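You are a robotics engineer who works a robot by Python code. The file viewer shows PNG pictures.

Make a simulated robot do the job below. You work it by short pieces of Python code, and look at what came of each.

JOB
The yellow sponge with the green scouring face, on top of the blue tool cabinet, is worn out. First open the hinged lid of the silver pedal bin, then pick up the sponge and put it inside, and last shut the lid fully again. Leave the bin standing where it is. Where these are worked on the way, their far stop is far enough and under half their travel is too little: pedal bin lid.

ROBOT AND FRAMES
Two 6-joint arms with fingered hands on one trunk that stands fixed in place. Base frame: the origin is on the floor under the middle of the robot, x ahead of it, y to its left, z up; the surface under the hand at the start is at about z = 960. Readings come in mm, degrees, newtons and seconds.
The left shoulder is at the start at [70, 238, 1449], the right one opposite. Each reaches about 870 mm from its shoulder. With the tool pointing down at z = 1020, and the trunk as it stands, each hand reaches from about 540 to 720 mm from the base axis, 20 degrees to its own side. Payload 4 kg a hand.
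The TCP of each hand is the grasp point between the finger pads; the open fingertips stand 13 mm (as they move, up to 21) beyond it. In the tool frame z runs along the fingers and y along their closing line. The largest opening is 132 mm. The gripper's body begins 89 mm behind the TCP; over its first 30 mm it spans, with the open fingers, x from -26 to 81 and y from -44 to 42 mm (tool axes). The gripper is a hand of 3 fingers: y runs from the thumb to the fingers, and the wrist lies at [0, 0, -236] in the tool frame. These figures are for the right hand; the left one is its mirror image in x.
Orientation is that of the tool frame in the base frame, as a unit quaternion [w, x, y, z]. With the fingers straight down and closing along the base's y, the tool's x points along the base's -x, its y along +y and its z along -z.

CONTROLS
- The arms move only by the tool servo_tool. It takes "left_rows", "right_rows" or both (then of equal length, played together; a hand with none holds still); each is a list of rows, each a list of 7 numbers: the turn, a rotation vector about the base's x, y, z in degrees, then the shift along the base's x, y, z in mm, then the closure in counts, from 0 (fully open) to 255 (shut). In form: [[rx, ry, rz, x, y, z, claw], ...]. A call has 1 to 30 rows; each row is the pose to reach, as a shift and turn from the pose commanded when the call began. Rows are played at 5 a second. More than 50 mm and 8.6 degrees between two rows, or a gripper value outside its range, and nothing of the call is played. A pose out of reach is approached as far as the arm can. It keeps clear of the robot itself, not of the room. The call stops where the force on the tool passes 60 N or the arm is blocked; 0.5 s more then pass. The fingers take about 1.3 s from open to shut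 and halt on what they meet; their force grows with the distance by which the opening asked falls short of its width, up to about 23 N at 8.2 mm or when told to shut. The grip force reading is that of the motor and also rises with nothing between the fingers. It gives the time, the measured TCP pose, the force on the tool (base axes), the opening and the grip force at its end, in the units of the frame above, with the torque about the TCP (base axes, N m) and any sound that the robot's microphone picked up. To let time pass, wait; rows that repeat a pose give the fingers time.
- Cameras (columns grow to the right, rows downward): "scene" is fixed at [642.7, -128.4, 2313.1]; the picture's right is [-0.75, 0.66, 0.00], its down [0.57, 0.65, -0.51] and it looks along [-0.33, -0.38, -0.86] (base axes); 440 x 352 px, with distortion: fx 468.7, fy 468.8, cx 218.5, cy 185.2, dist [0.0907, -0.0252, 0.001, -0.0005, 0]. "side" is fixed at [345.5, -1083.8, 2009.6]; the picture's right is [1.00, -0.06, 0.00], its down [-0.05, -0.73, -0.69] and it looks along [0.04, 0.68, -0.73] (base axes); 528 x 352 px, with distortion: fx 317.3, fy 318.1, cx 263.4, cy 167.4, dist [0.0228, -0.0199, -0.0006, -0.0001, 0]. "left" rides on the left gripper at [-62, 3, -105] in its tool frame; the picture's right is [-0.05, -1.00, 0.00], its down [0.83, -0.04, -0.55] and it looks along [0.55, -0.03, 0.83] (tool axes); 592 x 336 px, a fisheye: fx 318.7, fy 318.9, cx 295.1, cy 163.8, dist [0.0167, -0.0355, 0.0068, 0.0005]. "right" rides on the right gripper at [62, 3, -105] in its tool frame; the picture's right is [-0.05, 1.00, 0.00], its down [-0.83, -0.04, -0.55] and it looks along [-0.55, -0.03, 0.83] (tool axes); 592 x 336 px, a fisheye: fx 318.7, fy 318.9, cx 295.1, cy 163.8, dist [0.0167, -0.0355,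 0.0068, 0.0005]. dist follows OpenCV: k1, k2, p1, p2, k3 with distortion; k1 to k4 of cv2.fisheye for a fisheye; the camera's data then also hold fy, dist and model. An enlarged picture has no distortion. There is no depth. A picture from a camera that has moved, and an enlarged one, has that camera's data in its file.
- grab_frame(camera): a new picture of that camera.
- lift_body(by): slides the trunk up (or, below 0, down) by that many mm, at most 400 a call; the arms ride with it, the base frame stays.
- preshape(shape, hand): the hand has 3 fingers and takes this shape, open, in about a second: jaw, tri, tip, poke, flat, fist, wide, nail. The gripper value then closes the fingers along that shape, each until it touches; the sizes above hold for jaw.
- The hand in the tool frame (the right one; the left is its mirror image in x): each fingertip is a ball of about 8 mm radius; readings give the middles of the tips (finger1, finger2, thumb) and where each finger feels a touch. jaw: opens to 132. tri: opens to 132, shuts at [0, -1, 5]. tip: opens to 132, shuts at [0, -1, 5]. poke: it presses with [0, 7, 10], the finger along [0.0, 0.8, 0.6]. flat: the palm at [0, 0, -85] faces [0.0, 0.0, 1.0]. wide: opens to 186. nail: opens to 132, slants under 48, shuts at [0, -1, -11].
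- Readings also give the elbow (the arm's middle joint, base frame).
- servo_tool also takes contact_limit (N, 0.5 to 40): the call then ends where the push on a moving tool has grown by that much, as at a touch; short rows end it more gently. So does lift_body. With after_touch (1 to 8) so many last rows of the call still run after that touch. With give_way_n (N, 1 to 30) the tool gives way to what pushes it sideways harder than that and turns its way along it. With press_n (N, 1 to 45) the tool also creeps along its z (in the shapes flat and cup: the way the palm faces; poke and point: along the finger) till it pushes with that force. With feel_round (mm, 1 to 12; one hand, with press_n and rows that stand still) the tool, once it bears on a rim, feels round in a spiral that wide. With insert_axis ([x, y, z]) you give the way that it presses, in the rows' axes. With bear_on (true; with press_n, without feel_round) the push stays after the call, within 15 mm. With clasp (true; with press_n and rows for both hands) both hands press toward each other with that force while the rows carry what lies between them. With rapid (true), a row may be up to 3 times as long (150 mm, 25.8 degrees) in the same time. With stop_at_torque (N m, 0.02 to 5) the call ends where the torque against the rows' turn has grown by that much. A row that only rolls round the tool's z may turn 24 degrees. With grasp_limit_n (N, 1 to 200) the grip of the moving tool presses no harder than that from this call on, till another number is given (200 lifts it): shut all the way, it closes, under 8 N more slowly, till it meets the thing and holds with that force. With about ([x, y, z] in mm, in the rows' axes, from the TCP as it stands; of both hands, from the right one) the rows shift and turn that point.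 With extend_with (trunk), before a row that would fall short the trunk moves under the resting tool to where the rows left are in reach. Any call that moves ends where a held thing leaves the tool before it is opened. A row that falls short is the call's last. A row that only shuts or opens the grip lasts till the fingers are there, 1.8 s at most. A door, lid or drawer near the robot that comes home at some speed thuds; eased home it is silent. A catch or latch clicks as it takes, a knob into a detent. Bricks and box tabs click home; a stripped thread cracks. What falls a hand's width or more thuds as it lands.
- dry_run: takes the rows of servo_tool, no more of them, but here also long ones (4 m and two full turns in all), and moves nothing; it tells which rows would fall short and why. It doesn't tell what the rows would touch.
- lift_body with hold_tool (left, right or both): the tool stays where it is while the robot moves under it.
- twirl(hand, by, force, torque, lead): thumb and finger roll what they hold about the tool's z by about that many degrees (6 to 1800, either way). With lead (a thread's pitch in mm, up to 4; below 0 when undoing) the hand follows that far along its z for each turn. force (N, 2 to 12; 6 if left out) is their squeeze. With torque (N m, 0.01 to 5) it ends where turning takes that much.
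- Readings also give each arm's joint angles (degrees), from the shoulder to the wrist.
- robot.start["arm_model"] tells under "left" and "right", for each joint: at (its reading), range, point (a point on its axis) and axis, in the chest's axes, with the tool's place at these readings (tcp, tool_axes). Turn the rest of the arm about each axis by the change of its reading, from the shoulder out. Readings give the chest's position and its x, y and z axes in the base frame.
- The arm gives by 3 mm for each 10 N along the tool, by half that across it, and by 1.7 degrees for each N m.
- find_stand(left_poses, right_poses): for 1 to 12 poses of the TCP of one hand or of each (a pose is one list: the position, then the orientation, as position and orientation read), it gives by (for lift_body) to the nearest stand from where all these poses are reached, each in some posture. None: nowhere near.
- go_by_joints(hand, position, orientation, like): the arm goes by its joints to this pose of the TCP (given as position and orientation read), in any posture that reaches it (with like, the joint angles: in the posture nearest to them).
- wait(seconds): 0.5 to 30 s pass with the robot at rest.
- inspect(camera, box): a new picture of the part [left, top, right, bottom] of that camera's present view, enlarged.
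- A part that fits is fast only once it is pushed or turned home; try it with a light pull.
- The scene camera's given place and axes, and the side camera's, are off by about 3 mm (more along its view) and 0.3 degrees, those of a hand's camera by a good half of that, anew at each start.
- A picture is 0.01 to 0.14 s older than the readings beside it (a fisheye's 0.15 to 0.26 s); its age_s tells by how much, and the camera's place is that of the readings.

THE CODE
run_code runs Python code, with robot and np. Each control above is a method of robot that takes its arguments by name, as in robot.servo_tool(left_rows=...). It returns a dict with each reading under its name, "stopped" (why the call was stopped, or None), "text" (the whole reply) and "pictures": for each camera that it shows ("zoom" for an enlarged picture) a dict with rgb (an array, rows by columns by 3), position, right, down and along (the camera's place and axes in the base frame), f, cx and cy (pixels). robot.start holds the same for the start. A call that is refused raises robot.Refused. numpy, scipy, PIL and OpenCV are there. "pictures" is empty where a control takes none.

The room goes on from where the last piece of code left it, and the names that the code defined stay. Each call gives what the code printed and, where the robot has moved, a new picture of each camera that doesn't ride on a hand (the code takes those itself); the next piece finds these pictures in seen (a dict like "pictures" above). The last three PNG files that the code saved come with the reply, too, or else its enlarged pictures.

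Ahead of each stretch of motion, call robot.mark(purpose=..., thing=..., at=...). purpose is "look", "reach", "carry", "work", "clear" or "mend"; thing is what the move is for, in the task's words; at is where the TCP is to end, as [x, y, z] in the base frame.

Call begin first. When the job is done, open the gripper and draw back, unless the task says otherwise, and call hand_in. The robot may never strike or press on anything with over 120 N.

Request:
begin()

```text
The code runs in /workdir/runs/start0.
clock: 0.0
left_position: [641.6, 90.3, 1460.5]
left_orientation: [-0.001, 0.0, 1.0, 0.001]
left_force: [-0.8, 0.0, -0.6]
left_torque: [0.0, -0.01, -0.02]
left_finger_gap: 132.0
left_grip_force: 0.0
left_shape: jaw
left_fingertips: [[-11.3, 73.4, 4.9], [12.6, 73.8, 5.3], [0.4, -74.9, 4.1]]
left_joint angles: [113.1, -13.1, 0.0, 1.5, 5.6, -114.0, 104.4]
left_elbow: [343.9, 166.6, 1597.0]
right_position: [402.6, -577.9, 1462.2]
right_orientation: [0.0, 0.0, 1.0, 0.0]
right_force: [0.4, 0.2, 0.4]
right_torque: [0.01, -0.01, 0.0]
right_finger_gap: 132.0
right_grip_force: 0.2
right_shape: jaw
right_fingertips: [[12.4, 74.4, 4.5], [-12.9, 74.2, 5.3], [0.1, -75.0, 4.3]]
right_joint angles: [0.9, 126.0, 0.0, 77.4, -54.8, 98.1, 79.7]
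right_elbow: [97.4, -498.4, 1639.6]
trunk travel left (down, up): [-894.0, 46.0]
chest position: [3.6, -1.7, 1448.7]
chest axes: [[1.0, 0.0, -0.0027], [0.0, 1.0, 0.0015], [0.0027, -0.0015, 1.0]]
at 0 s; pictures: scene, side
```

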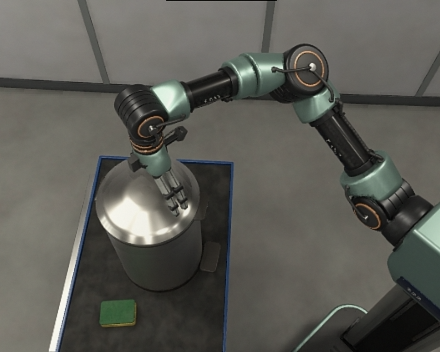

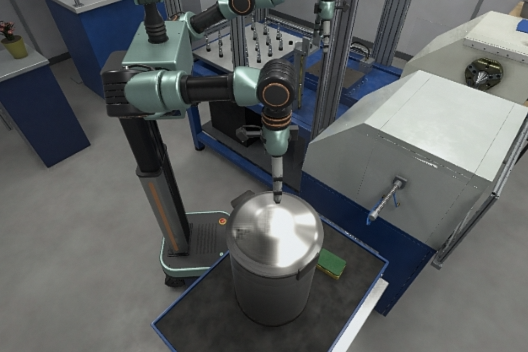

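```python
import numpy as np, cv2
from PIL import Image
print(robot.start.keys())
for k,v in robot.start['pictures'].items():
    print(k,{a:(b if a!='rgb' else b.shape) for a,b in v.items()})
print(robot.start['arm_model'])
z1=robot.inspect(camera='scene',box=[80,140,250,300])
print(z1['text'])
Z1=z1['pictures']['zoom']; print({a:(b if a!='rgb' else b.shape) for a,b in Z1.items()})
z2=robot.inspect(camera='side',box=[205,175,365,335])
Z2=z2['pictures']['zoom']; print({a:(b if a!='rgb' else b.shape) for a,b in Z2.items()})
r=robot.grab_frame(camera='right')
R0=r['pictures']['right']; print({a:(b if a!='rgb' else b.shape) for a,b in R0.items()})
Image.fromarray(Z1['rgb']).save('z1.png');Image.fromarray(Z2['rgb']).save('z2.png');Image.fromarray(R0['rgb']).resize((1184,672),Image.LANCZOS).save('r0.png')
```

```text
dict_keys(['stopped', 'text', 'clock', 'left_position', 'left_orientation', 'left_force', 'left_torque', 'left_finger_gap', 'left_grip_force', 'left_shape', 'left_fingertips', 'left_joint angles', 'left_elbow', 'right_position', 'right_orientation', 'right_force', 'right_torque', 'right_finger_gap', 'right_grip_force', 'right_shape', 'right_fingertips', 'right_joint angles', 'right_elbow', 'trunk travel left (down, up)', 'chest position', 'chest axes', 'pictures', 'arm_model'])
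scene {'position': array([ 642.7, -128.4, 2313.1]), 'right': array([-0.751 ,  0.6603,  0.    ]), 'down': array([ 0.5698,  0.6481, -0.5053]), 'along': array([-0.3337, -0.3795, -0.8629]), 'f': 468.7, 'cx': 218.5, 'cy': 185.2, 'fy': 468.8, 'dist': array([ 0.0907, -0.0252,  0.001 , -0.0005,  0.    ]), 'model': 'radial', 'age_s': 0.045, 'rgb': (352, 440, 3)}
right {'position': array([ 340.6, -577.1, 1566.9]), 'right': array([0.0509, 0.9987, 0.0011]), 'down': array([ 0.8307, -0.043 ,  0.555 ]), 'along': array([ 0.5544, -0.0273, -0.8318]), 'f': 318.7, 'cx': 295.1, 'cy': 163.8, 'fy': 318.9, 'dist': array([ 0.0167, -0.0355,  0.0068,  0.0005]), 'model': 'fisheye', 'age_s': 0.241, 'rgb': (336, 592, 3)}
left {'position': array([ 704.2,   94.5, 1565.3]), 'right': array([ 0.0521, -0.9986, -0.0025]), 'down': array([-0.8288, -0.0446,  0.5578]), 'along': array([-0.5572, -0.027 , -0.8299]), 'f': 318.7, 'cx': 295.1, 'cy': 163.8, 'fy': 318.9, 'dist': array([ 0.0167, -0.0355,  0.0068,  0.0005]), 'model': 'fisheye', 'age_s': 0.186, 'rgb': (336, 592, 3)}
side {'position': array([  345.5, -1083.8,  2009.6]), 'right': array([ 0.9981, -0.0621,  0.    ]), 'down': array([-0.0452, -0.7266, -0.6856]), 'along': array([ 0.0426,  0.6843, -0.728 ]), 'f': 317.3, 'cx': 263.4, 'cy': 167.4, 'fy': 318.1, 'dist': array([ 0.0228, -0.0199, -0.0006, -0.0001,  0.    ]), 'model': 'radial', 'age_s': 0.041, 'rgb': (352, 528, 3)}
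{'left': {'at': [113.09, -13.13, 0.0, 1.51, 5.6, -113.96, 104.39], 'range': [[-66.0, 170.0], [-23.0, 147.0], [0.0, 0.0], [2.0, 144.0], [-164.0, 164.0], [-115.0, 115.0], [-172.0, 172.0]], 'point': [[66.1, 170.1, 0.4], [66.1, 239.9, 0.3], [152.1, 218.1, 37.2], [341.1, 167.3, 151.1], [442.8, 144.2, 165.2], [632.5, 95.7, 252.9], [632.6, 95.6, 197.9]], 'axis': [[0.0, -1.0, 0.0015], [-0.3947, 0.0014, 0.9188], [0.0, 0.0, 0.0], [-0.2087, -0.974, -0.0882], [-0.884, 0.2265, -0.4089], [-0.2485, -0.9686, 0.0009], [-0.0027, 0.0016, 1.0]], 'slides': [False, False, False, False, False, False, False], 'tcp': [633.1, 95.3, 16.5], 'tool_axes': [[-1.0, 0.0, -0.0027], [0.0, 1.0, -0.0016], [0.0027, -0.0016, -1.0]]}, 'right': {'at': [0.89, 126.04, 0.0, 77.4, -54.8, 98.11, 79.69], 'range': [[-66.0, 170.0], [-23.0, 147.0], [0.0, 0.0], [2.0, 144.0], [-164.0, 164.0], [-115.0, 115.0], [-172.0, 172.0]], 'point': [[66.1, -165.6, 0.9], [66.1, -235.4, 1.0], [65.0, -313.1, 57.7], [92.5, -494.3, 190.5], [184.0, -535.7, 222.4], [392.8, -573.5, 253.8], [393.1, -573.6, 198.8]], 'axis': [[0.0, -1.0, 0.0015], [-0.9998, 0.0, -0.0182], [0.0, 0.0, 0.0], [-0.0147, 0.5896, 0.8076], [0.9734, -0.1762, 0.1464], [0.1783, 0.984, -0.0013], [0.0051, -0.0023, -1.0]], 'slides': [False, False, False, False, False, False, False], 'tcp': [394.0, -574.0, 17.4], 'tool_axes': [[-1.0, -0.0007, -0.0051], [-0.0007, 1.0, -0.0023], [0.0051, -0.0023, -1.0]]}}
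2.20 times; it has an f, cx and cy of its own
{'position': array([ 642.7, -128.4, 2313.1]), 'right': array([-0.751 ,  0.6603,  0.    ]), 'down': array([ 0.5698,  0.6481, -0.5053]), 'along': array([-0.3337, -0.3795, -0.8629]), 'f': 1032.2, 'cx': 336.4, 'cy': 99.5, 'age_s': 0.045, 'rgb': (351, 440, 3)}
{'position': array([  345.5, -1083.8,  2009.6]), 'right': array([ 0.9981, -0.0621,  0.    ]), 'down': array([-0.0452, -0.7266, -0.6856]), 'along': array([ 0.0426,  0.6843, -0.728 ]), 'f': 706.9, 'cx': 215.9, 'cy': -16.9, 'age_s': 0.041, 'rgb': (354, 528, 3)}
{'position': array([ 340.6, -577.1, 1566.9]), 'right': array([0.0509, 0.9987, 0.0011]), 'down': array([ 0.8307, -0.043 ,  0.555 ]), 'along': array([ 0.5544, -0.0273, -0.8318]), 'f': 318.7, 'cx': 295.1, 'cy': 163.8, 'fy': 318.9, 'dist': array([ 0.0167, -0.0355,  0.0068,  0.0005]), 'model': 'fisheye', 'age_s': 0.241, 'rgb': (336, 592, 3)}
at 0 s; pictures: z1.png, z2.png, r0.png
```

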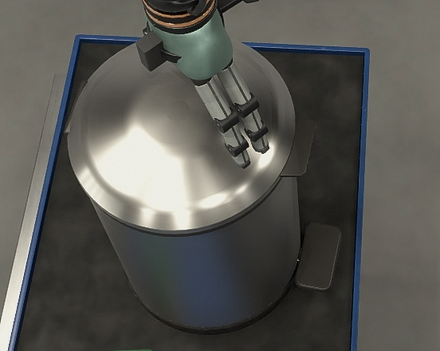

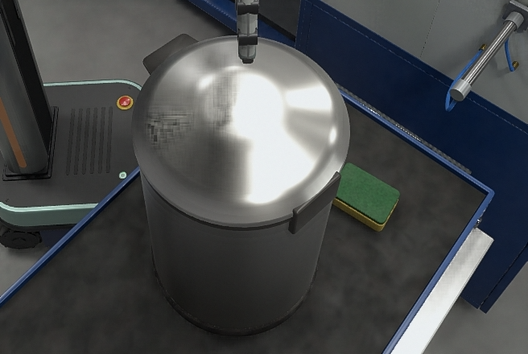

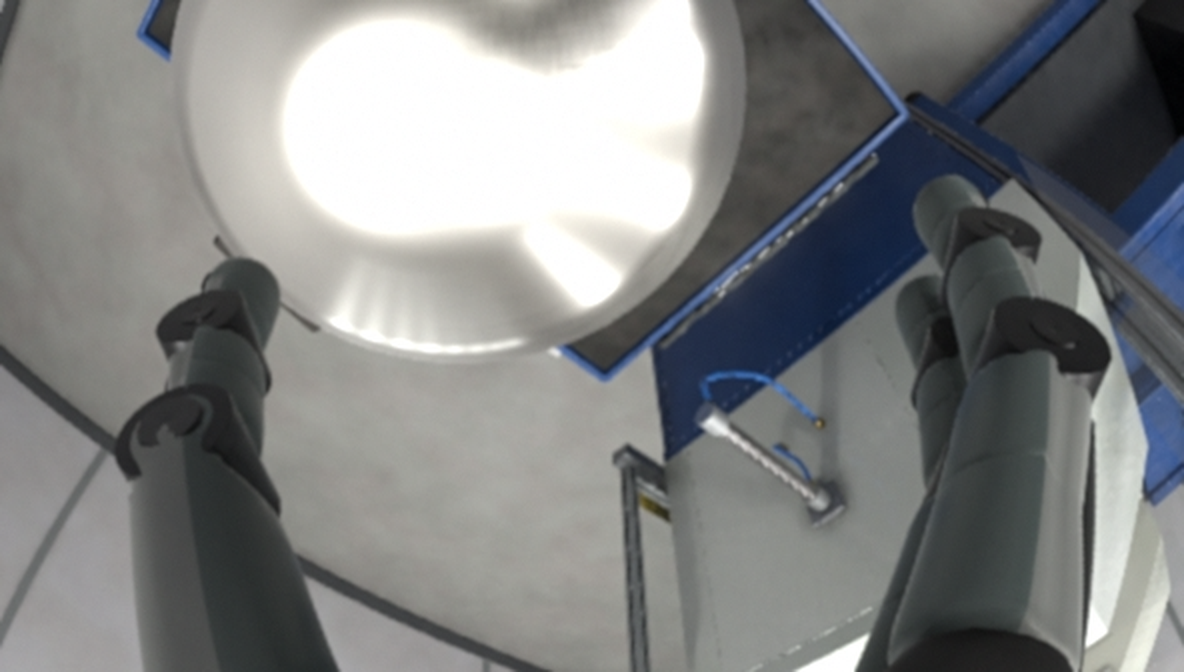

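```python
def zoom(cam,box,name=None,scale=2):
    z=robot.inspect(camera=cam,box=box)['pictures']['zoom']
    if name:
        im=Image.fromarray(z['rgb']); im=im.resize((im.width*scale,im.height*scale),Image.LANCZOS); im.save(name)
    print(name,z['f'],z['cx'],z['cy'],z['rgb'].shape)
    return z
Z3=zoom('scene',[170,190,250,280],'z3.png')
Z4=zoom('side',[215,180,300,240],'z4.png')
Z5=zoom('side',[280,235,365,295],'z5.png')
```

```text
z3.png 1835.5 253.1 -19.0 (351, 440, 3)
z4.png 1878.7 298.9 -74.6 (354, 528, 3)
z5.png 1884.1 -86.0 -399.6 (354, 528, 3)
at 0 s; pictures: z3.png, z4.png, z5.png
```

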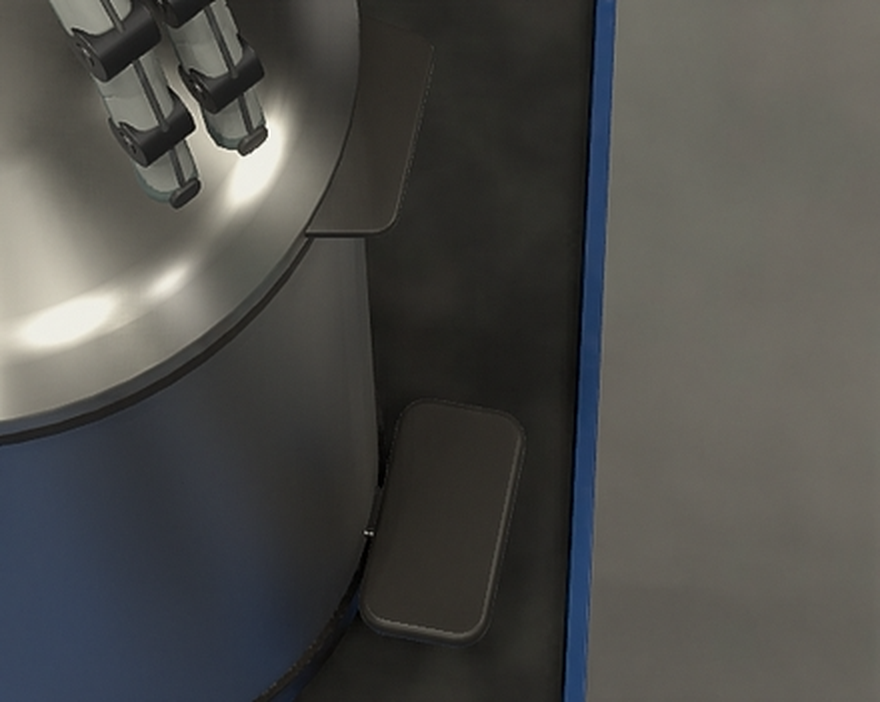

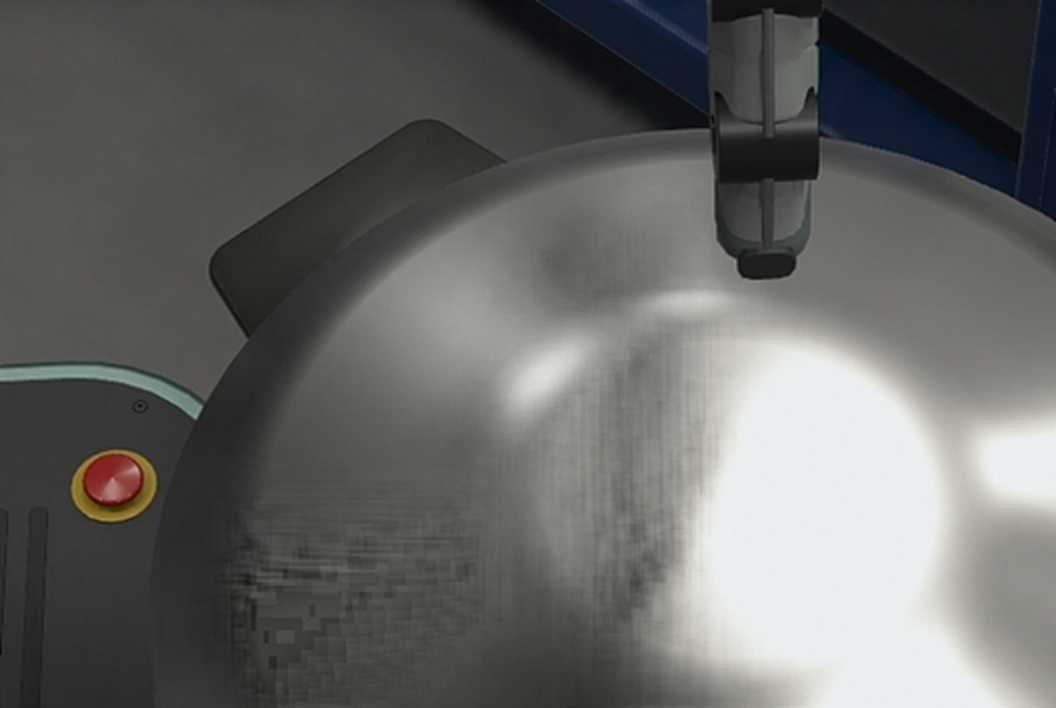

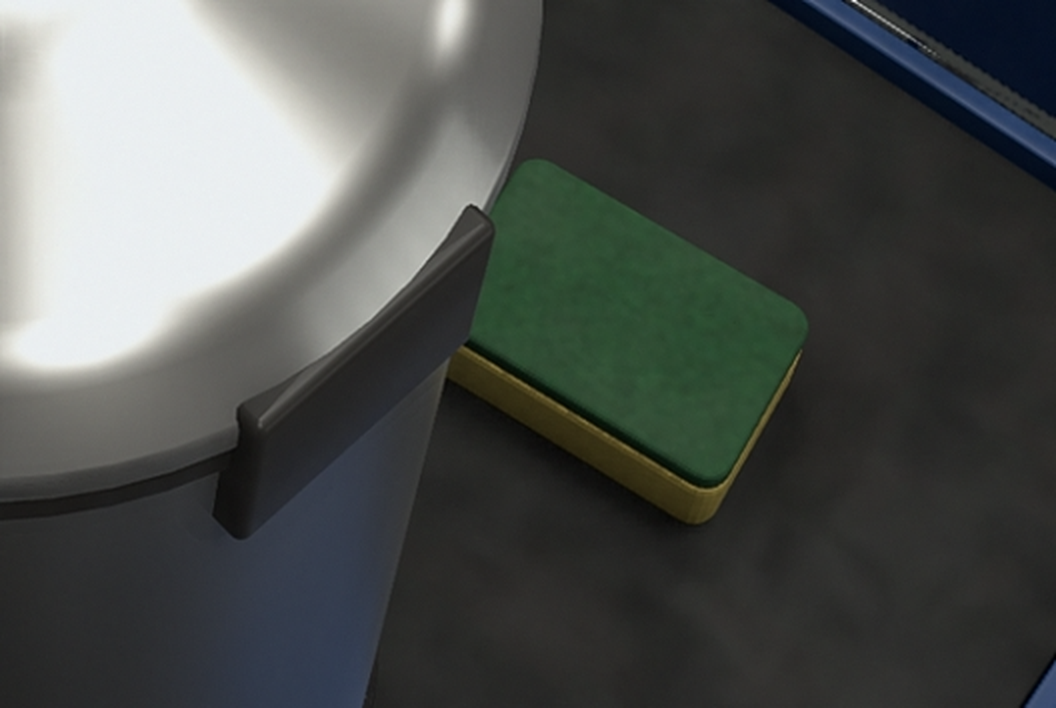

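```python
def ray(c,u,v):
    x=(u-c['cx'])/c['f']; y=(v-c['cy'])/c.get('fy',c['f'])
    m=c.get('model')
    if m=='radial':
        p=cv2.undistortPoints(np.array([[[x,y]]],float),np.eye(3),np.array(c['dist']))[0,0]; x,y=p
    elif m=='fisheye':
        p=cv2.fisheye.undistortPoints(np.array([[[x,y]]],float),np.eye(3),np.array(c['dist']))[0,0]; x,y=p
    d=x*np.array(c['right'])+y*np.array(c['down'])+np.array(c['along'])
    return np.array(c['position'],float),d/np.linalg.norm(d)
def tri(*rs):
    A=np.zeros((3,3));b=np.zeros(3)
    for o,d in rs:
        M=np.eye(3)-np.outer(d,d);A+=M;b+=M@o
    p=np.linalg.solve(A,b)
    return p.round(1),[round(float(np.linalg.norm(np.cross(p-o,d))),1) for o,d in rs]
def atz(r,z):
    o,d=r; return (o+d*(z-o[2])/d[2]).round(1)
def proj(c,P):
    P=np.atleast_2d(P).astype(float)-c['position']
    X=np.stack([P@c['right'],P@c['down'],P@c['along']],1)
    m=c.get('model')
    if m=='radial':
        q=cv2.projectPoints(X.reshape(-1,1,3),np.zeros(3),np.zeros(3),np.eye(3),np.array(c['dist']))[0].reshape(-1,2)
    elif m=='fisheye':
        r=np.hypot(X[:,0],X[:,1]);th=np.arctan2(r,X[:,2]);k=c['dist']
        td=th*(1+k[0]*th**2+k[1]*th**4+k[2]*th**6+k[3]*th**8)
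        q=X[:,:2]*(td/np.maximum(r,1e-9))[:,None]
    else: q=X[:,:2]/X[:,2:]
    return np.stack([q[:,0]*c['f']+c['cx'],q[:,1]*c.get('fy',c['f'])+c['cy']],1)
def r2(c,u,v,s=2): return ray(c,(u+.5)/s-.5,(v+.5)/s-.5)
Z6=zoom('scene',[85,280,160,340],'z6.png')
Z7=zoom('scene',[80,150,160,230],'z7.png')
Z8=zoom('side',[225,260,325,335],'z8.png')
print('tab corner A',tri(r2(Z3,396,233),r2(Z4,428,115)))
print('tab corner B',tri(r2(Z3,436,42),r2(Z4,205,262)))
```

```text
z6.png 2775.2 781.9 -555.0 (351, 440, 3)
z7.png 2059.0 649.9 154.3 (351, 440, 3)
z8.png 1511.9 208.8 -439.4 (354, 528, 3)
tab corner A (array([ 342.6, -517.1, 1317.1]), [2.4, 2.4])
tab corner B (array([ 290.6, -558.6, 1318.4]), [2.7, 2.7])
at 0 s; pictures: z6.png, z7.png, z8.png
```

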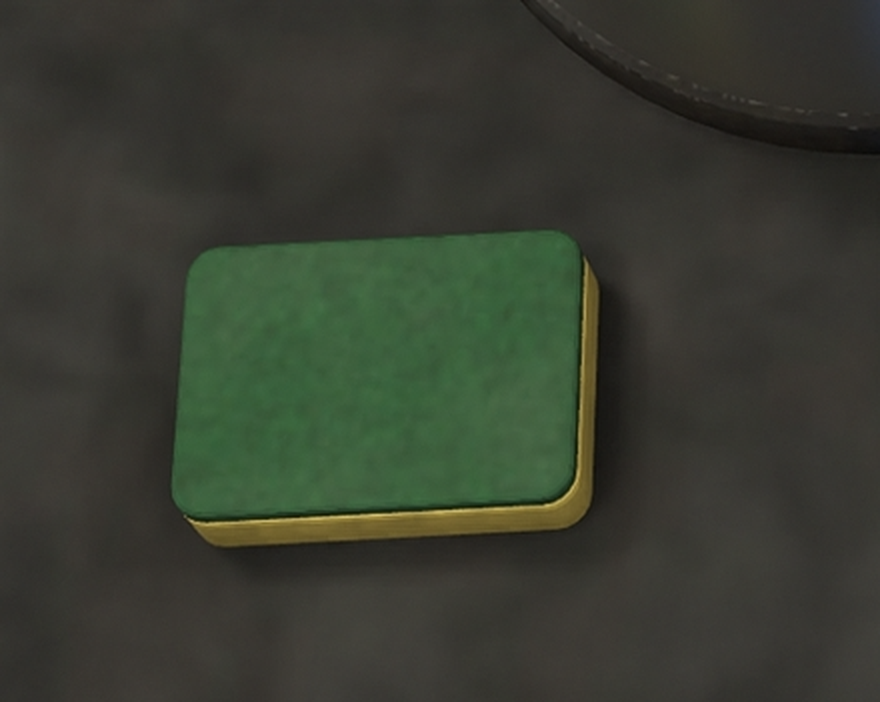

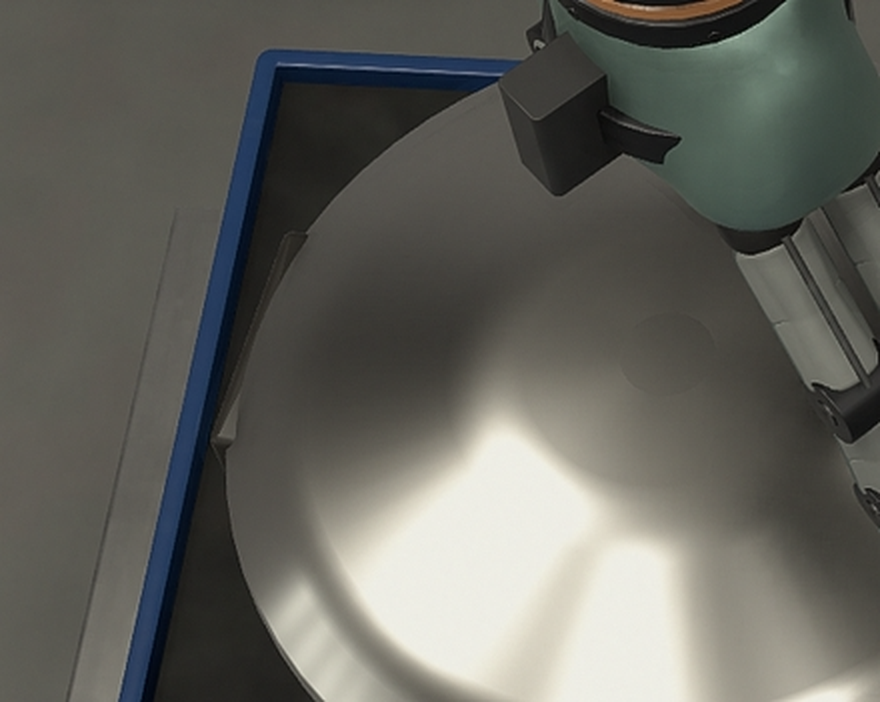

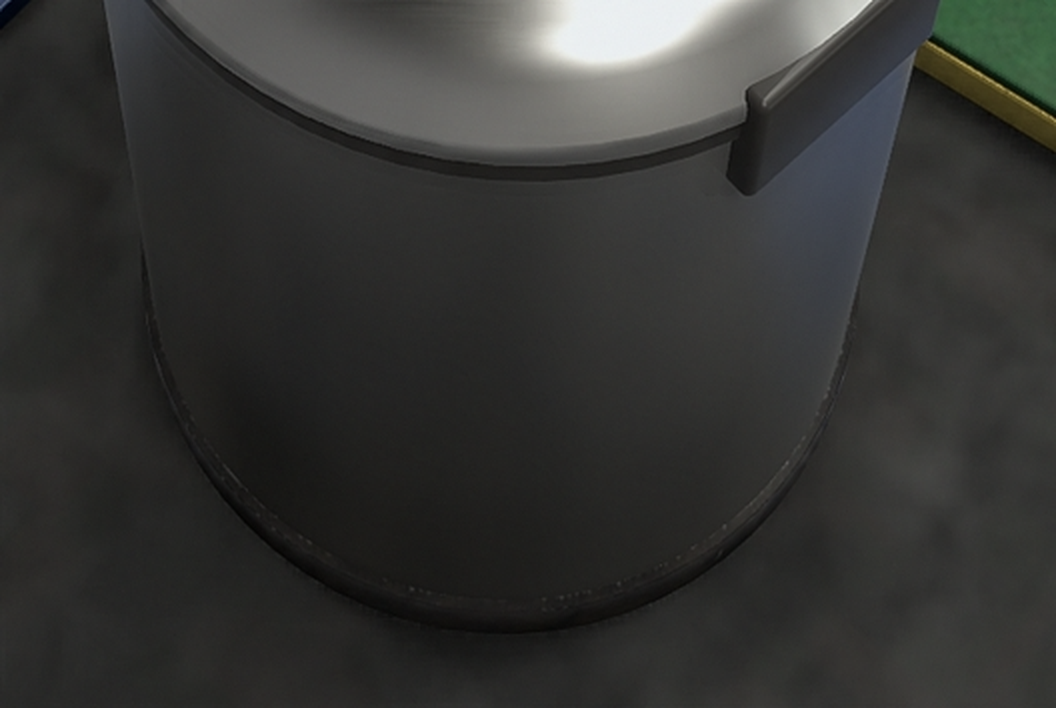

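```python
print('sponge BL',tri(r2(Z6,170,519),r2(Z5,816,312)))
print('sponge BR',tri(r2(Z6,575,500),r2(Z5,530,148)))
print('sponge TL',tri(r2(Z6,189,249),r2(Z5,715,492)))
print('hinge 1',tri(r2(Z7,214,440),r2(Z5,494,222)))
print('hinge 2',tri(r2(Z7,287,233),r2(Z5,260,425)))
S=robot.start['pictures']
# fingertips
def q2R(q):
    from scipy.spatial.transform import Rotation as Ro
    return Ro.from_quat([q[1],q[2],q[3],q[0]]).as_matrix()
P=np.array(robot.start['right_position']);Rr=q2R(robot.start['right_orientation'])
tips=np.array([P+Rr@np.array(t) for t in robot.start['right_fingertips']])
print(tips)
print(proj(Z3,tips)*2+.5, proj(Z4,tips)*2+.5, proj(R0,tips)*2+.5)
# lid outline
lid_scene=[(Z7,[(498,83),(400,140),(330,208),(280,285),(245,370),(228,470),(240,560),(280,650),(320,700)]),(Z3,[(358,20),(357,80),(345,135),(325,190),(303,235),(250,298),(180,353),(100,398),(20,425)])]
lid_side=[(Z4,[(700,128),(600,136),(510,160),(420,201),(330,260),(250,338),(200,415),(165,500),(151,580),(900,146),(1000,188)]),(Z5,[(543,20),(535,90),(515,160),(100,486),(20,499),(200,457)]),(Z8,[(200,50),(300,116),(400,152),(530,167),(650,156)])]
from scipy.optimize import least_squares
rays=[]
for c,pts in lid_scene+lid_side:
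    for u,v in pts: rays.append(r2(c,u,v))
def res(p):
    out=[]
    for o,d in rays:
        q=o+d*(p[2]-o[2])/d[2]; out.append(np.hypot(q[0]-p[0],q[1]-p[1])-p[3])
    return out
f=least_squares(res,[400,-620,1315,110]);print(f.x,np.round(f.fun,1))
# bin base
for zc in (960,):
    pts=[atz(r2(Z8,u,v),zc) for u,v in [(150,350),(200,470),(300,575),(400,618),(510,632),(620,615),(720,562),(800,470)]]+[atz(r2(Z6,u,v),zc) for u,v in [(560,45),(650,101),(750,137),(860,153)]]
    pts=np.array(pts)
    g=least_squares(lambda p:np.hypot(pts[:,0]-p[0],pts[:,1]-p[1])-p[2],[400,-620,110]);print(g.x,g.fun.round(1))
print('lid top', [atz(r2(Z7,668,353),z) for z in (1330,1340,1350,1360)])
print('pedal',[[atz(r2(Z3,u,v),z) for u,v in [(408,397),(528,415),(480,642),(358,620)]] for z in (980,1000)])
```

```text
sponge BL (array([ 667.3, -589.8,  994.8]), [4.6, 4.6])
sponge BR (array([ 594. , -531.5,  993.5]), [3.6, 3.6])
sponge TL (array([ 627. , -640.9,  993.2]), [5.1, 5.1])
hinge 1 (array([ 505.6, -727.1, 1323.1]), [5.0, 5.0])
hinge 2 (array([ 453. , -767.8, 1325.4]), [5.4, 5.4])
[[ 390.2 -503.5 1457.7]
 [ 415.5 -503.7 1456.9]
 [ 402.5 -652.9 1457.9]]
[[ 285.80465309  134.71087628]
 [ 210.64664318  192.44092539]
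 [ -92.18171927 -198.6885314 ]] [[ 638.55120554 -361.17764585]
 [ 756.7934681  -362.88054963]
 [ 760.29177566  187.71032827]] [[956.53461138 219.26727458]
 [930.02508969 319.33871285]
 [259.03543192 301.54279459]]
[ 403.79813787 -652.16271156 1321.65942849  124.8927691 ] [-1.4 -0.   0.2  0.   1.   2.9  3.9  4.5  4.4 -4.2 -3.8 -3.6 -2.6 -1.
 -0.3  0.4  2.4  4.2 -0.6  0.7  0.8  0.6  1.   1.7  1.7  1.9  1.6  0.1
 -2.  -5.7 -5.4 -5.  -1.7 -0.7 -2.5  2.6  2.3  1.6  0.3 -0.3]
[ 401.61659846 -646.4843388   125.23798234] [ 0.5  0.5  1.1 -0.3 -1.  -0.6 -0.6 -1.7  5.4  1.8 -1.3 -3.7]
lid top [array([ 402.3, -665.1, 1330. ]), array([ 404.8, -659.6, 1340. ]), array([ 407.2, -654.1, 1350. ]), array([ 409.6, -648.7, 1360. ])]
pedal [[array([ 287.2, -591.5,  980. ]), array([ 256.8, -554.6,  980. ]), array([ 332.2, -496.8,  980. ]), array([ 361.3, -534.1,  980. ])], [array([ 292.5, -584.6, 1000. ]), array([ 262.6, -548.2, 1000. ]), array([ 336.9, -491.3, 1000. ]), array([ 365.6, -528. , 1000. ])]]
at 0 s; pictures: none, as the robot has not moved
```

```python
Z9=zoom('right',[70,0,390,200],'z9.png')
Z10=zoom('scene',[155,180,205,220],'z10.png')
Z11=zoom('side',[310,210,410,340],'z11.png')
```

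```text
z9.png 451.5 439.3 424.6 (592, 592, 3)
z10.png 4113.7 557.2 45.8 (351, 440, 3)
z11.png 870.4 -0.0 -116.3 (354, 528, 3)
at 0 s; pictures: z9.png, z10.png, z11.png
```

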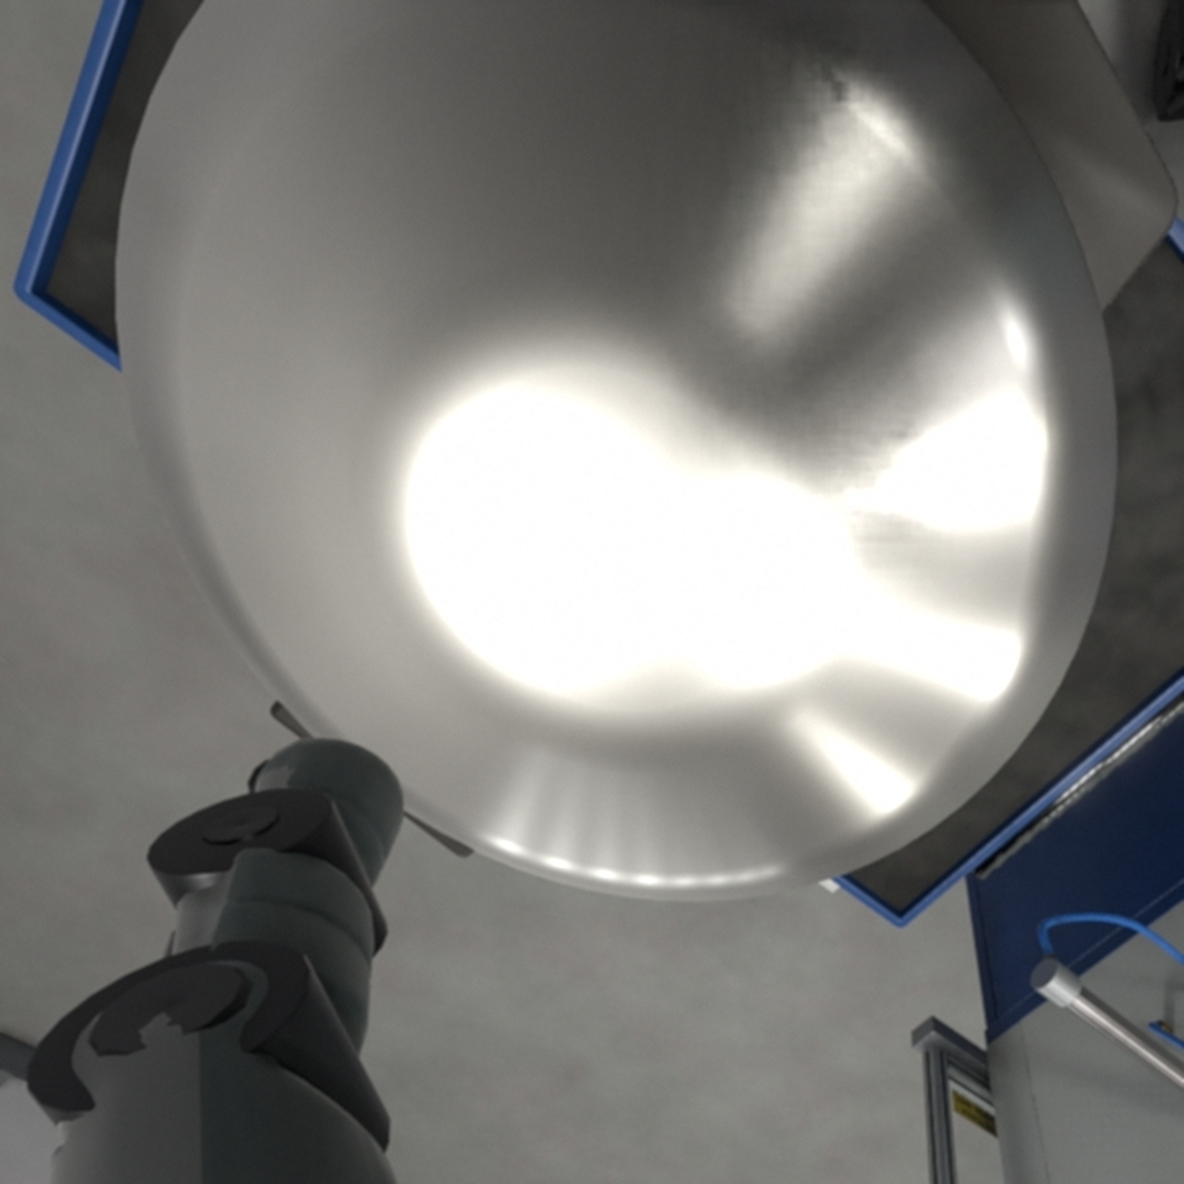

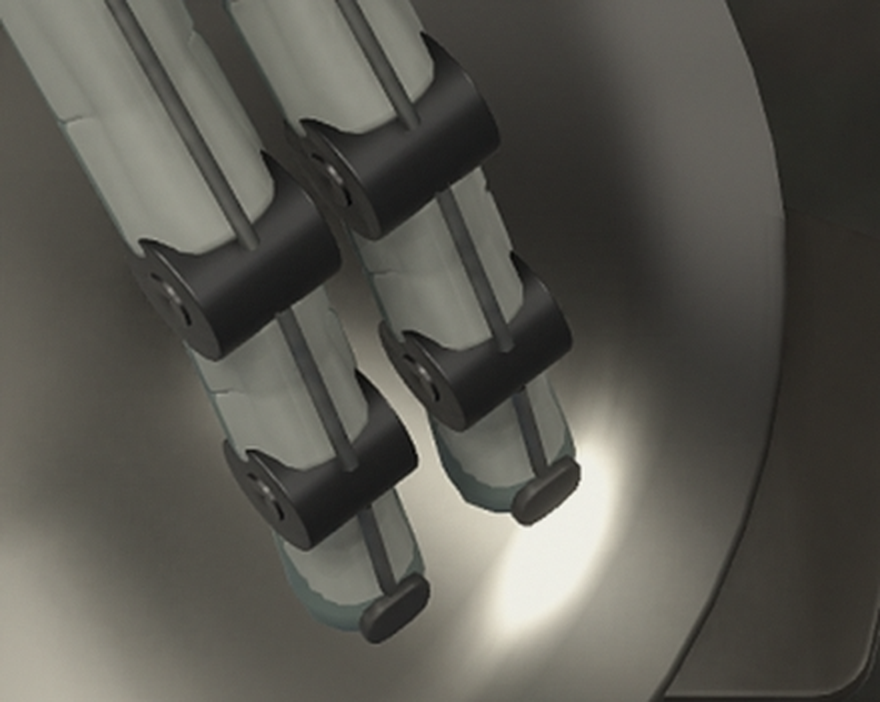

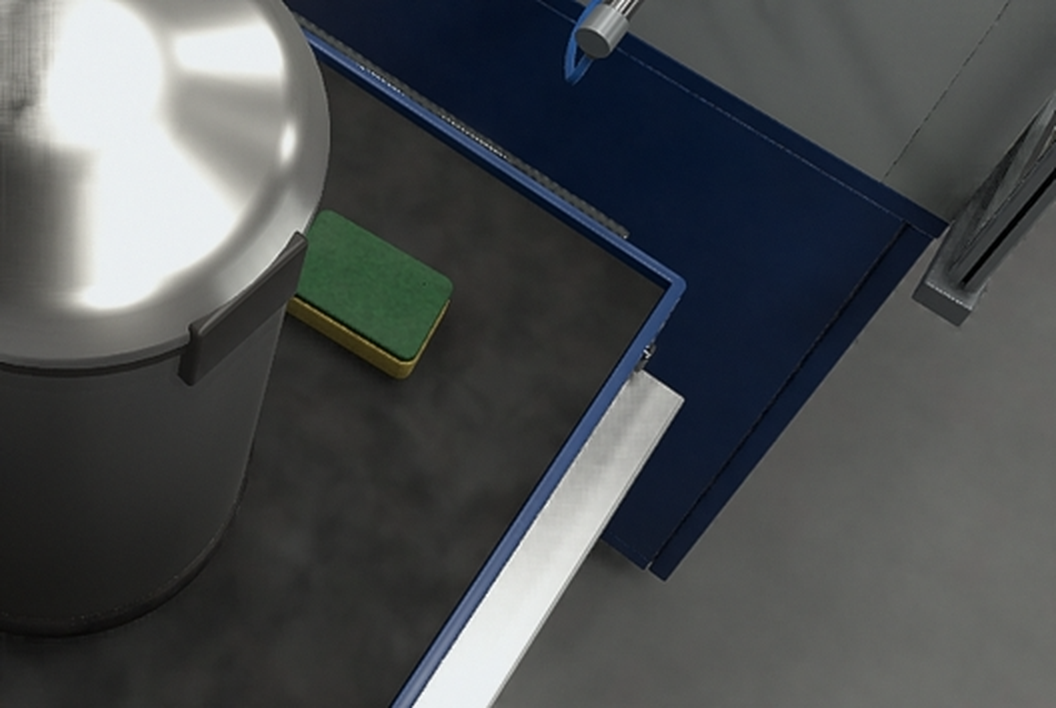

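```python
from scipy.spatial.transform import Rotation as Ro
def camname(c):
    p=c['position']
    if abs(p[2]-2313.1)<1: return 'scene'
    if abs(p[2]-2009.6)<1: return 'side'
    return 'right'
obs={ 'tabA':[(Z3,396,233),(Z4,428,115),(Z9,1187,212)],
 'tabB':[(Z3,436,42),(Z4,205,262)],
 'spBL':[(Z6,170,519),(Z5,816,312)],'spBR':[(Z6,575,500),(Z5,530,148)],'spTL':[(Z6,189,249),(Z5,715,492)],
 'h1':[(Z7,214,440),(Z5,494,222),(Z9,468,856)],'h2':[(Z7,287,233),(Z5,260,425),(Z9,270,710)],
 'c1':[(Z7,266,57),(Z9,22,291)],'c2':[(Z11,680,284),(Z9,901,922)]}
known=[(Z10,503,440,tips[0]),(Z10,352,560,tips[1]),(Z4,765,215,tips[2])]
lid_r=[(Z9,[(200,0),(150,95),(122,200),(116,300),(135,440),(185,560),(260,680),(560,885),(690,902),(850,872),(960,808),(1050,705),(1100,580),(1117,450),(1100,305),(1050,170),(980,60),(930,0)])]
names=list(obs)
cn=['scene','side','right']
def cray(c,u,v,x):
    i=cn.index(camname(c)); o,d=r2(c,u,v)
    return o+x[6*i:6*i+3], Ro.from_rotvec(np.radians(x[6*i+3:6*i+6])).apply(d)
def perp(r,p):
    o,d=r; return np.cross(p-o,d)
def resid(x):
    out=[]
    for i,n in enumerate(cn):
        s=(3,.3) if n!='right' else (1.6,.17)
        out+=list(x[6*i:6*i+3]/s[0])+list(x[6*i+3:6*i+6]/s[1])
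    for j,n in enumerate(names):
        p=x[22+3*j:25+3*j]
        for c,u,v in obs[n]: out+=list(perp(cray(c,u,v,x),p)/1.2)
    for c,u,v,p in known: out+=list(perp(cray(c,u,v,x),p)/1.5)
    L=x[18:22]
    for c,pts in lid_scene+lid_side+lid_r:
        for u,v in pts:
            o,d=cray(c,u,v,x);q=o+d*(L[2]-o[2])/d[2]; out.append((np.hypot(q[0]-L[0],q[1]-L[1])-L[3])/2.5)
    return np.array(out)
x0=np.r_[np.zeros(18),[403,-652,1321,125],np.concatenate([tri(*[r2(*o) for o in obs[n]])[0] for n in names])]
F=least_squares(resid,x0);X=F.x
print(X[:18].reshape(3,6).round(2));print('lid',X[18:22].round(1))
for j,n in enumerate(names): print(n,X[22+3*j:25+3*j].round(1),[round(float(np.linalg.norm(perp(cray(*o,X),X[22+3*j:25+3*j]))),1) for o in obs[n]])
print([round(float(np.linalg.norm(perp(cray(c,u,v,X),p))),1) for c,u,v,p in known])
print((F.fun[-58:]*2.5).round(1))
```

```text
[[-0.74  4.   -0.15  0.3   0.16 -0.52]
 [-0.18  1.76  1.94  0.22  0.08  0.03]
 [ 1.25  0.96 -1.91  0.05 -0.02  0.11]]
lid [ 399.4 -642.1 1316.8  125.5]
tabA [ 338.4 -505.9 1314.8] [0.8, 0.6, 0.4]
tabB [ 285.6 -547.3 1315.1] [0.3, 0.3]
spBL [ 662.7 -580.4  993.3] [0.2, 0.2]
spBR [ 589.7 -521.5  991.5] [0.3, 0.3]
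spTL [ 622.2 -631.4  990.9] [0.5, 0.5]
h1 [ 501.1 -718.2 1320.1] [0.4, 0.3, 0.1]
h2 [ 447.4 -759.3 1321.4] [1.2, 0.7, 1.4]
c1 [  338.9 -1059.9   964.4] [0.2, 0.2]
c2 [ 812.8 -579.6  969.5] [0.0, 0.0]
[1.8, 1.8, 0.5]
[-1.2 -1.  -1.8 -2.8 -2.6 -1.3 -0.7 -0.2 -0.3 -1.  -1.1 -1.5 -1.2 -0.2
 -0.5 -0.7  0.4  1.4  0.4  0.9  0.5 -0.4 -0.6 -0.5 -0.8 -0.9 -1.2  2.4
  0.9 -1.2 -1.  -0.7  0.2  0.7 -0.1  1.2  1.8  1.8  1.4  1.7  0.8  0.6
  0.5  0.4  0.9 -0.1  0.7  1.8  1.   0.5  0.7  0.8 -0.1 -0.   0.2  0.2
  0.3  0.7]
at 0 s; pictures: none, as the robot has not moved
```

```python
AM=robot.start['arm_model']['right']
CH0=np.array(robot.start['chest position']);CA=np.array(robot.start['chest axes']).T
at=np.array(AM['at']);rng=np.array(AM['range']);pt=np.array(AM['point']);ax=np.array(AM['axis'])
T0=np.array(AM['tcp']);A0=np.array(AM['tool_axes']).T
def fk(q,dz=0,full=False):
    R=np.eye(3);t=np.zeros(3);pts=[]
    for i in range(7):
        pts.append(R@pt[i]+t)
        if i==2: continue
        Ri=Ro.from_rotvec(ax[i]/np.linalg.norm(ax[i])*np.radians(q[i]-at[i])).as_matrix()
        t=t+R@(pt[i]-Ri@pt[i]);R=R@Ri
    C=CH0+[0,0,dz]
    p=C+CA@(R@T0+t);Rt=CA@R@A0
    if full: return p,Rt,[C+CA@x for x in pts]
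    return p,Rt
print(fk(at,full=True))
idx=[0,1,3,4,5,6]
def ik(p,R,q0,dz=0):
    def f(x):
        q=np.zeros(7);q[idx]=x
        a,B=fk(q,dz)
        return np.r_[a-p,Ro.from_matrix(B@R.T).as_rotvec()*200]
    s=least_squares(f,np.clip(np.array(q0)[idx],rng[idx,0]+.01,rng[idx,1]-.01),bounds=(rng[idx,0],rng[idx,1]),max_nfev=40)
    q=np.zeros(7);q[idx]=s.x
    return q,np.linalg.norm(s.fun)
Zv=np.array([0,0,1.]);ang=np.radians(37.7)
hv=np.array([np.cos(ang),np.sin(ang),0]);fv=np.array([-np.sin(ang),np.cos(ang),0])
BC=np.array([399,-641.5,1315.])
HG=BC-120*fv
def handR(phi,beta=0,roll=0):
    # phi: pitch down; beta: yaw in the pitched plane (+: wrist toward +hv)
    ph=np.radians(phi)
    z=-fv*np.cos(ph)-Zv*np.sin(ph); y=fv*np.sin(ph)-Zv*np.cos(ph); x=np.cross(y,z)
    R=np.stack([x,y,z],1)
    return R@Ro.from_euler('y',beta,degrees=True).as_matrix()@Ro.from_euler('z',roll,degrees=True).as_matrix()
def arc(th,r=256,n=0):
    t=np.radians(th); return HG+r*(fv*np.cos(t)+Zv*np.sin(t))+n*(-fv*np.sin(t)+Zv*np.cos(t))
for dz in (46,0,-100):
  for phi in (0,15,30,45):
    for beta in (-40,-25,0,25,40):
        q,e=ik(arc(0),handR(phi,beta),at,dz)
        print(dz,phi,beta,q.round(0),round(e,1))
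```

```text
(array([ 397.64698, -575.7261 , 1464.1752 ]), array([[-1.00001377e+00, -7.06210000e-04,  2.40000000e-03],
       [-6.92350000e-04,  1.00000345e+00, -8.00000000e-04],
       [-2.40105000e-03, -7.98110000e-04, -1.00001722e+00]]), [array([  69.70243, -167.30135, 1449.17313]), array([  69.7027 , -237.1015 , 1449.16843]), array([  68.75579, -314.88655, 1505.75485]), array([  96.61435, -496.28575, 1638.2088 ]), array([ 188.20048, -537.7336 , 1669.79965]), array([ 397.08526, -575.5807 , 1700.57919]), array([ 397.23676, -575.5982 , 1645.57823])])
46 0 -40 [ -60.  138.    0.  144. -164.  115.  166.] 171.0
46 0 -25 [ -56.  132.    0.  144. -164.  115.  161.] 132.3
46 0 0 [ -54.  138.    0.  144. -145.  115.  172.] 75.2
46 0 25 [ -51.  137.    0.  139. -132.  115.  172.] 29.7
46 0 40 [ -49.  138.    0.  135. -122.  114.  172.] 31.3
46 15 -40 [ -62.  138.    0.  144. -164.  115.  172.] 169.2
46 15 -25 [ -58.  131.    0.  144. -164.  115.  165.] 128.9
46 15 0 [ -47.  115.    0.  144. -164.  115.  147.] 66.4
46 15 25 [ -43.  127.    0.  144. -137.  115.  160.] 8.5
46 15 40 [ -47.  147.    0.  135. -111.  102.  169.] 0.0
46 30 -40 [ -33.  107.    0.  144. -164.   97.  131.] 181.1
46 30 -25 [ -35.  106.    0.  144. -164.  103.  132.] 141.1
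46 30 0 [ -24.   90.    0.  144. -163.  115.  113.] 76.5
46 30 25 [ -26.  109.    0.  144. -137.  115.  132.] 13.5
46 30 40 [ -36.  137.    0.  136. -111.   99.  147.] 0.0
46 45 -40 [ -11.   90.    0.  144. -147.   99.  108.] 187.0
46 45 -25 [  -8.   90.    0.  144. -141.  106.  106.] 147.3
46 45 0 [  -9.   91.    0.  144. -138.  115.  106.] 81.7
46 45 25 [ -12.  100.    0.  139. -126.  115.  112.] 20.2
46 45 40 [ -26.  127.    0.  133. -107.   99.  126.] 0.0
0 0 -40 [ -52.  136.    0.  144. -164.  115.  160.] 180.2
0 0 -25 [ -47.  129.    0.  144. -164.  115.  154.] 142.2
0 0 0 [ -48.  143.    0.  144. -138.  115.  172.] 83.0
0 0 25 [ -43.  142.    0.  143. -125.  115.  172.] 27.8
0 0 40 [ -43.  142.    0.  137. -116.  115.  172.] 14.5
0 15 -40 [ -54.  135.    0.  144. -164.  115.  166.] 181.7
0 15 -25 [ -48.  127.    0.  144. -164.  115.  156.] 142.9
0 15 0 [ -35.  117.    0.  144. -155.  115.  142.] 82.8
0 15 25 [ -33.  128.    0.  144. -130.  115.  153.] 20.9
0 15 40 [ -36.  141.    0.  138. -112.  108.  160.] 0.0
0 30 -40 [   1.   90.    0.  144. -143.  105.   97.] 189.5
0 30 -25 [  -2.   90.    0.  144. -145.  110.  100.] 149.9
0 30 0 [  -8.   98.    0.  144. -141.  115.  111.] 84.0
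0 30 25 [ -16.  113.    0.  144. -127.  115.  128.] 20.7
0 30 40 [ -24.  132.    0.  138. -110.  106.  139.] 0.0
0 45 -40 [  14.   90.    0.  144. -122.  108.   96.] 185.9
0 45 -25 [  11.   90.    0.  144. -124.  113.   98.] 146.5
0 45 0 [   4.   97.    0.  144. -124.  115.  105.] 82.5
0 45 25 [  -4.  106.    0.  139. -117.  115.  110.] 23.1
0 45 40 [ -16.  125.    0.  134. -104.  105.  119.] 0.0
-100 0 -40 [  34.   90.    0.  144. -130.  113.   70.] 197.2
-100 0 -25 [ -21.  118.    0.  144. -164.  115.  129.] 159.9
-100 0 0 [ -21.  134.    0.  144. -137.  115.  146.] 100.0
-100 0 25 [ -23.  144.    0.  144. -118.  115.  159.] 37.1
-100 0 40 [ -24.  147.    0.  140. -109.  115.  161.] 10.9
-100 15 -40 [  41.   91.    0.  144. -117.  115.   75.] 179.4
-100 15 -25 [  31.   95.    0.  144. -124.  115.   84.] 145.8
-100 15 0 [  12.  109.    0.  144. -130.  115.  105.] 88.9
-100 15 25 [  -5.  128.    0.  144. -120.  115.  131.] 29.6
-100 15 40 [ -12.  136.    0.  141. -111.  115.  139.] 0.4
-100 30 -40 [  43.   93.    0.  144. -108.  115.   82.] 167.6
-100 30 -25 [  36.   97.    0.  144. -112.  115.   87.] 131.5
-100 30 0 [  23.  106.    0.  144. -116.  115.   98.] 73.2
-100 30 25 [   8.  119.    0.  143. -113.  115.  113.] 19.4
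-100 30 40 [  -4.  133.    0.  137. -103.  110.  121.] 0.0
-100 45 -40 [ 49.  92.   0. 118. -91. 115.  63.] 156.3
-100 45 -25 [ 42.  96.   0. 130. -98. 115.  77.] 122.7
-100 45 0 [  29.  104.    0.  136. -103.  115.   88.] 66.0
-100 45 25 [  15.  115.    0.  135. -103.  115.   97.] 14.4
-100 45 40 [  0. 132.   0. 131. -94. 108. 105.] 0.0
at 0 s; pictures: none, as the robot has not moved
```

```python
OFF=np.array(robot.start['right_position'])-fk(at)[0]
def handR2(th,alpha,beta,roll=0):
    # relative to lid at angle th: alpha = elevation of the wrist over the lid plane, beta = swing toward +hv about the lid normal
    t=np.radians(th);er=fv*np.cos(t)+Zv*np.sin(t);n=-fv*np.sin(t)+Zv*np.cos(t)
    a,b=np.radians([alpha,beta])
    w=er*np.cos(b)+hv*np.sin(b)
    z=-(w*np.cos(a)+n*np.sin(a)); y=w*np.sin(a)-n*np.cos(a); x=np.cross(y,z)
    return np.stack([x,y,z],1)@Ro.from_euler('z',roll,degrees=True).as_matrix()
for al in (0,10,20,30):
    for be in (30,35,40,45,50):
        q,e=ik(arc(0,258)+10*hv-OFF,handR2(0,al,be),[-24,132,0,138,-110,106,139]);print(al,be,q.round(0),round(e,1))
for th in (15,30,45,60,75,90,100,110):
    for al,be in ((0,40),(0,20),(0,0),(-20,20),(-20,0),(-35,0),(-45,0),(-55,0),(-65,0)):
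        q,e=ik(arc(th,256)-OFF,handR2(th,al,be),at)
        if e<1: print(th,al,be,q.round(0),round(e,1))
print('rod tip',tri(r2(Z11,596,40),r2(Z9,1047,975)))
print('rod base',tri(ray(S['side'],400,183),r2(R0,825,500)))
print('housing corner',tri(ray(S['side'],305,150),r2(R0,1015,180)))
```

```text
0 30 [ -42.  142.    0.  142. -122.  115.  172.] 18.5
0 35 [ -42.  142.    0.  140. -119.  115.  172.] 17.1
0 40 [ -43.  145.    0.  137. -113.  113.  172.] 19.8
0 45 [ -43.  147.    0.  134. -108.  110.  172.] 21.4
0 50 [ -44.  147.    0.  131. -104.  110.  172.] 24.3
10 30 [ -37.  137.    0.  144. -124.  113.  169.] 8.0
10 35 [ -37.  141.    0.  143. -117.  109.  172.] 0.0
10 40 [ -37.  146.    0.  139. -110.  105.  172.] 3.0
10 45 [ -37.  147.    0.  136. -105.  104.  172.] 7.0
10 50 [ -37.  147.    0.  133. -101.  103.  171.] 12.3
20 30 [ -24.  125.    0.  144. -124.  112.  154.] 13.4
20 35 [ -24.  128.    0.  144. -120.  110.  158.] 1.3
20 40 [ -27.  137.    0.  141. -111.  104.  163.] 0.0
20 45 [ -29.  143.    0.  137. -104.   99.  165.] 0.0
20 50 [-30. 146.   0. 133. -98.  97. 165.] 0.0
30 30 [ -11.  111.    0.  144. -124.  115.  139.] 14.2
30 35 [ -11.  113.    0.  143. -121.  115.  142.] 4.8
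30 40 [ -14.  120.    0.  141. -114.  110.  148.] 0.0
30 45 [ -17.  129.    0.  137. -106.  103.  154.] 0.0
30 50 [-20. 135.   0. 134. -99.  99. 157.] 0.0
30 0 40 [   0.  129.    0.  131. -108.  113.  111.] 0.0
45 0 40 [  2. 136.   0. 112. -96. 104.  85.] 0.0
45 0 20 [  27.  111.    0.  119. -109.  112.   72.] 0.0
60 0 40 [ -9. 143.   0.  84. -83. 100.  57.] 0.0
60 0 20 [  6. 133.   0.  89. -82.  94.  53.] 0.0
60 0 0 [ 24. 119.   0.  91. -84.  94.  47.] 0.0
60 -20 20 [  21.  119.    0.  110. -111.   99.   62.] 0.0
75 0 20 [-24. 143.   0.  41. -60. 100.  21.] 0.0
75 0 0 [-15. 136.   0.  43. -50.  96.  18.] 0.0
75 -20 20 [ -1. 136.   0.  77. -83.  86.  41.] 0.0
75 -20 0 [ 12. 126.   0.  78. -79.  82.  39.] 0.0
75 -35 0 [  30.  110.    0.   95. -108.   87.   49.] 0.0
90 -35 0 [ -8. 133.   0.  54. -64.  75.  26.] 0.0
90 -45 0 [  5. 126.   0.  71. -84.  69.  38.] 0.0
90 -55 0 [  16.  117.    0.   84. -105.   70.   47.] 0.0
90 -65 0 [  35.   96.    0.   94. -132.   80.   45.] 0.0
100 -45 0 [-27. 136.   0.  31. -49.  74.  13.] 0.0
100 -55 0 [ -9. 130.   0.  56. -72.  63.  29.] 0.0
100 -65 0 [  3. 122.   0.  72. -95.  59.  43.] 0.0
110 -65 0 [-25. 133.   0.  38. -56.  60.  17.] 0.0
rod tip (array([ 757. , -484.5, 1101.7]), [2.0, 2.0])
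rod base (array([ 912.5, -330.3, 1092.5]), [3.6, 3.6])
housing corner (array([ 543.1, -183.3, 1108.9]), [35.7, 35.7])
at 0 s; pictures: none, as the robot has not moved
```

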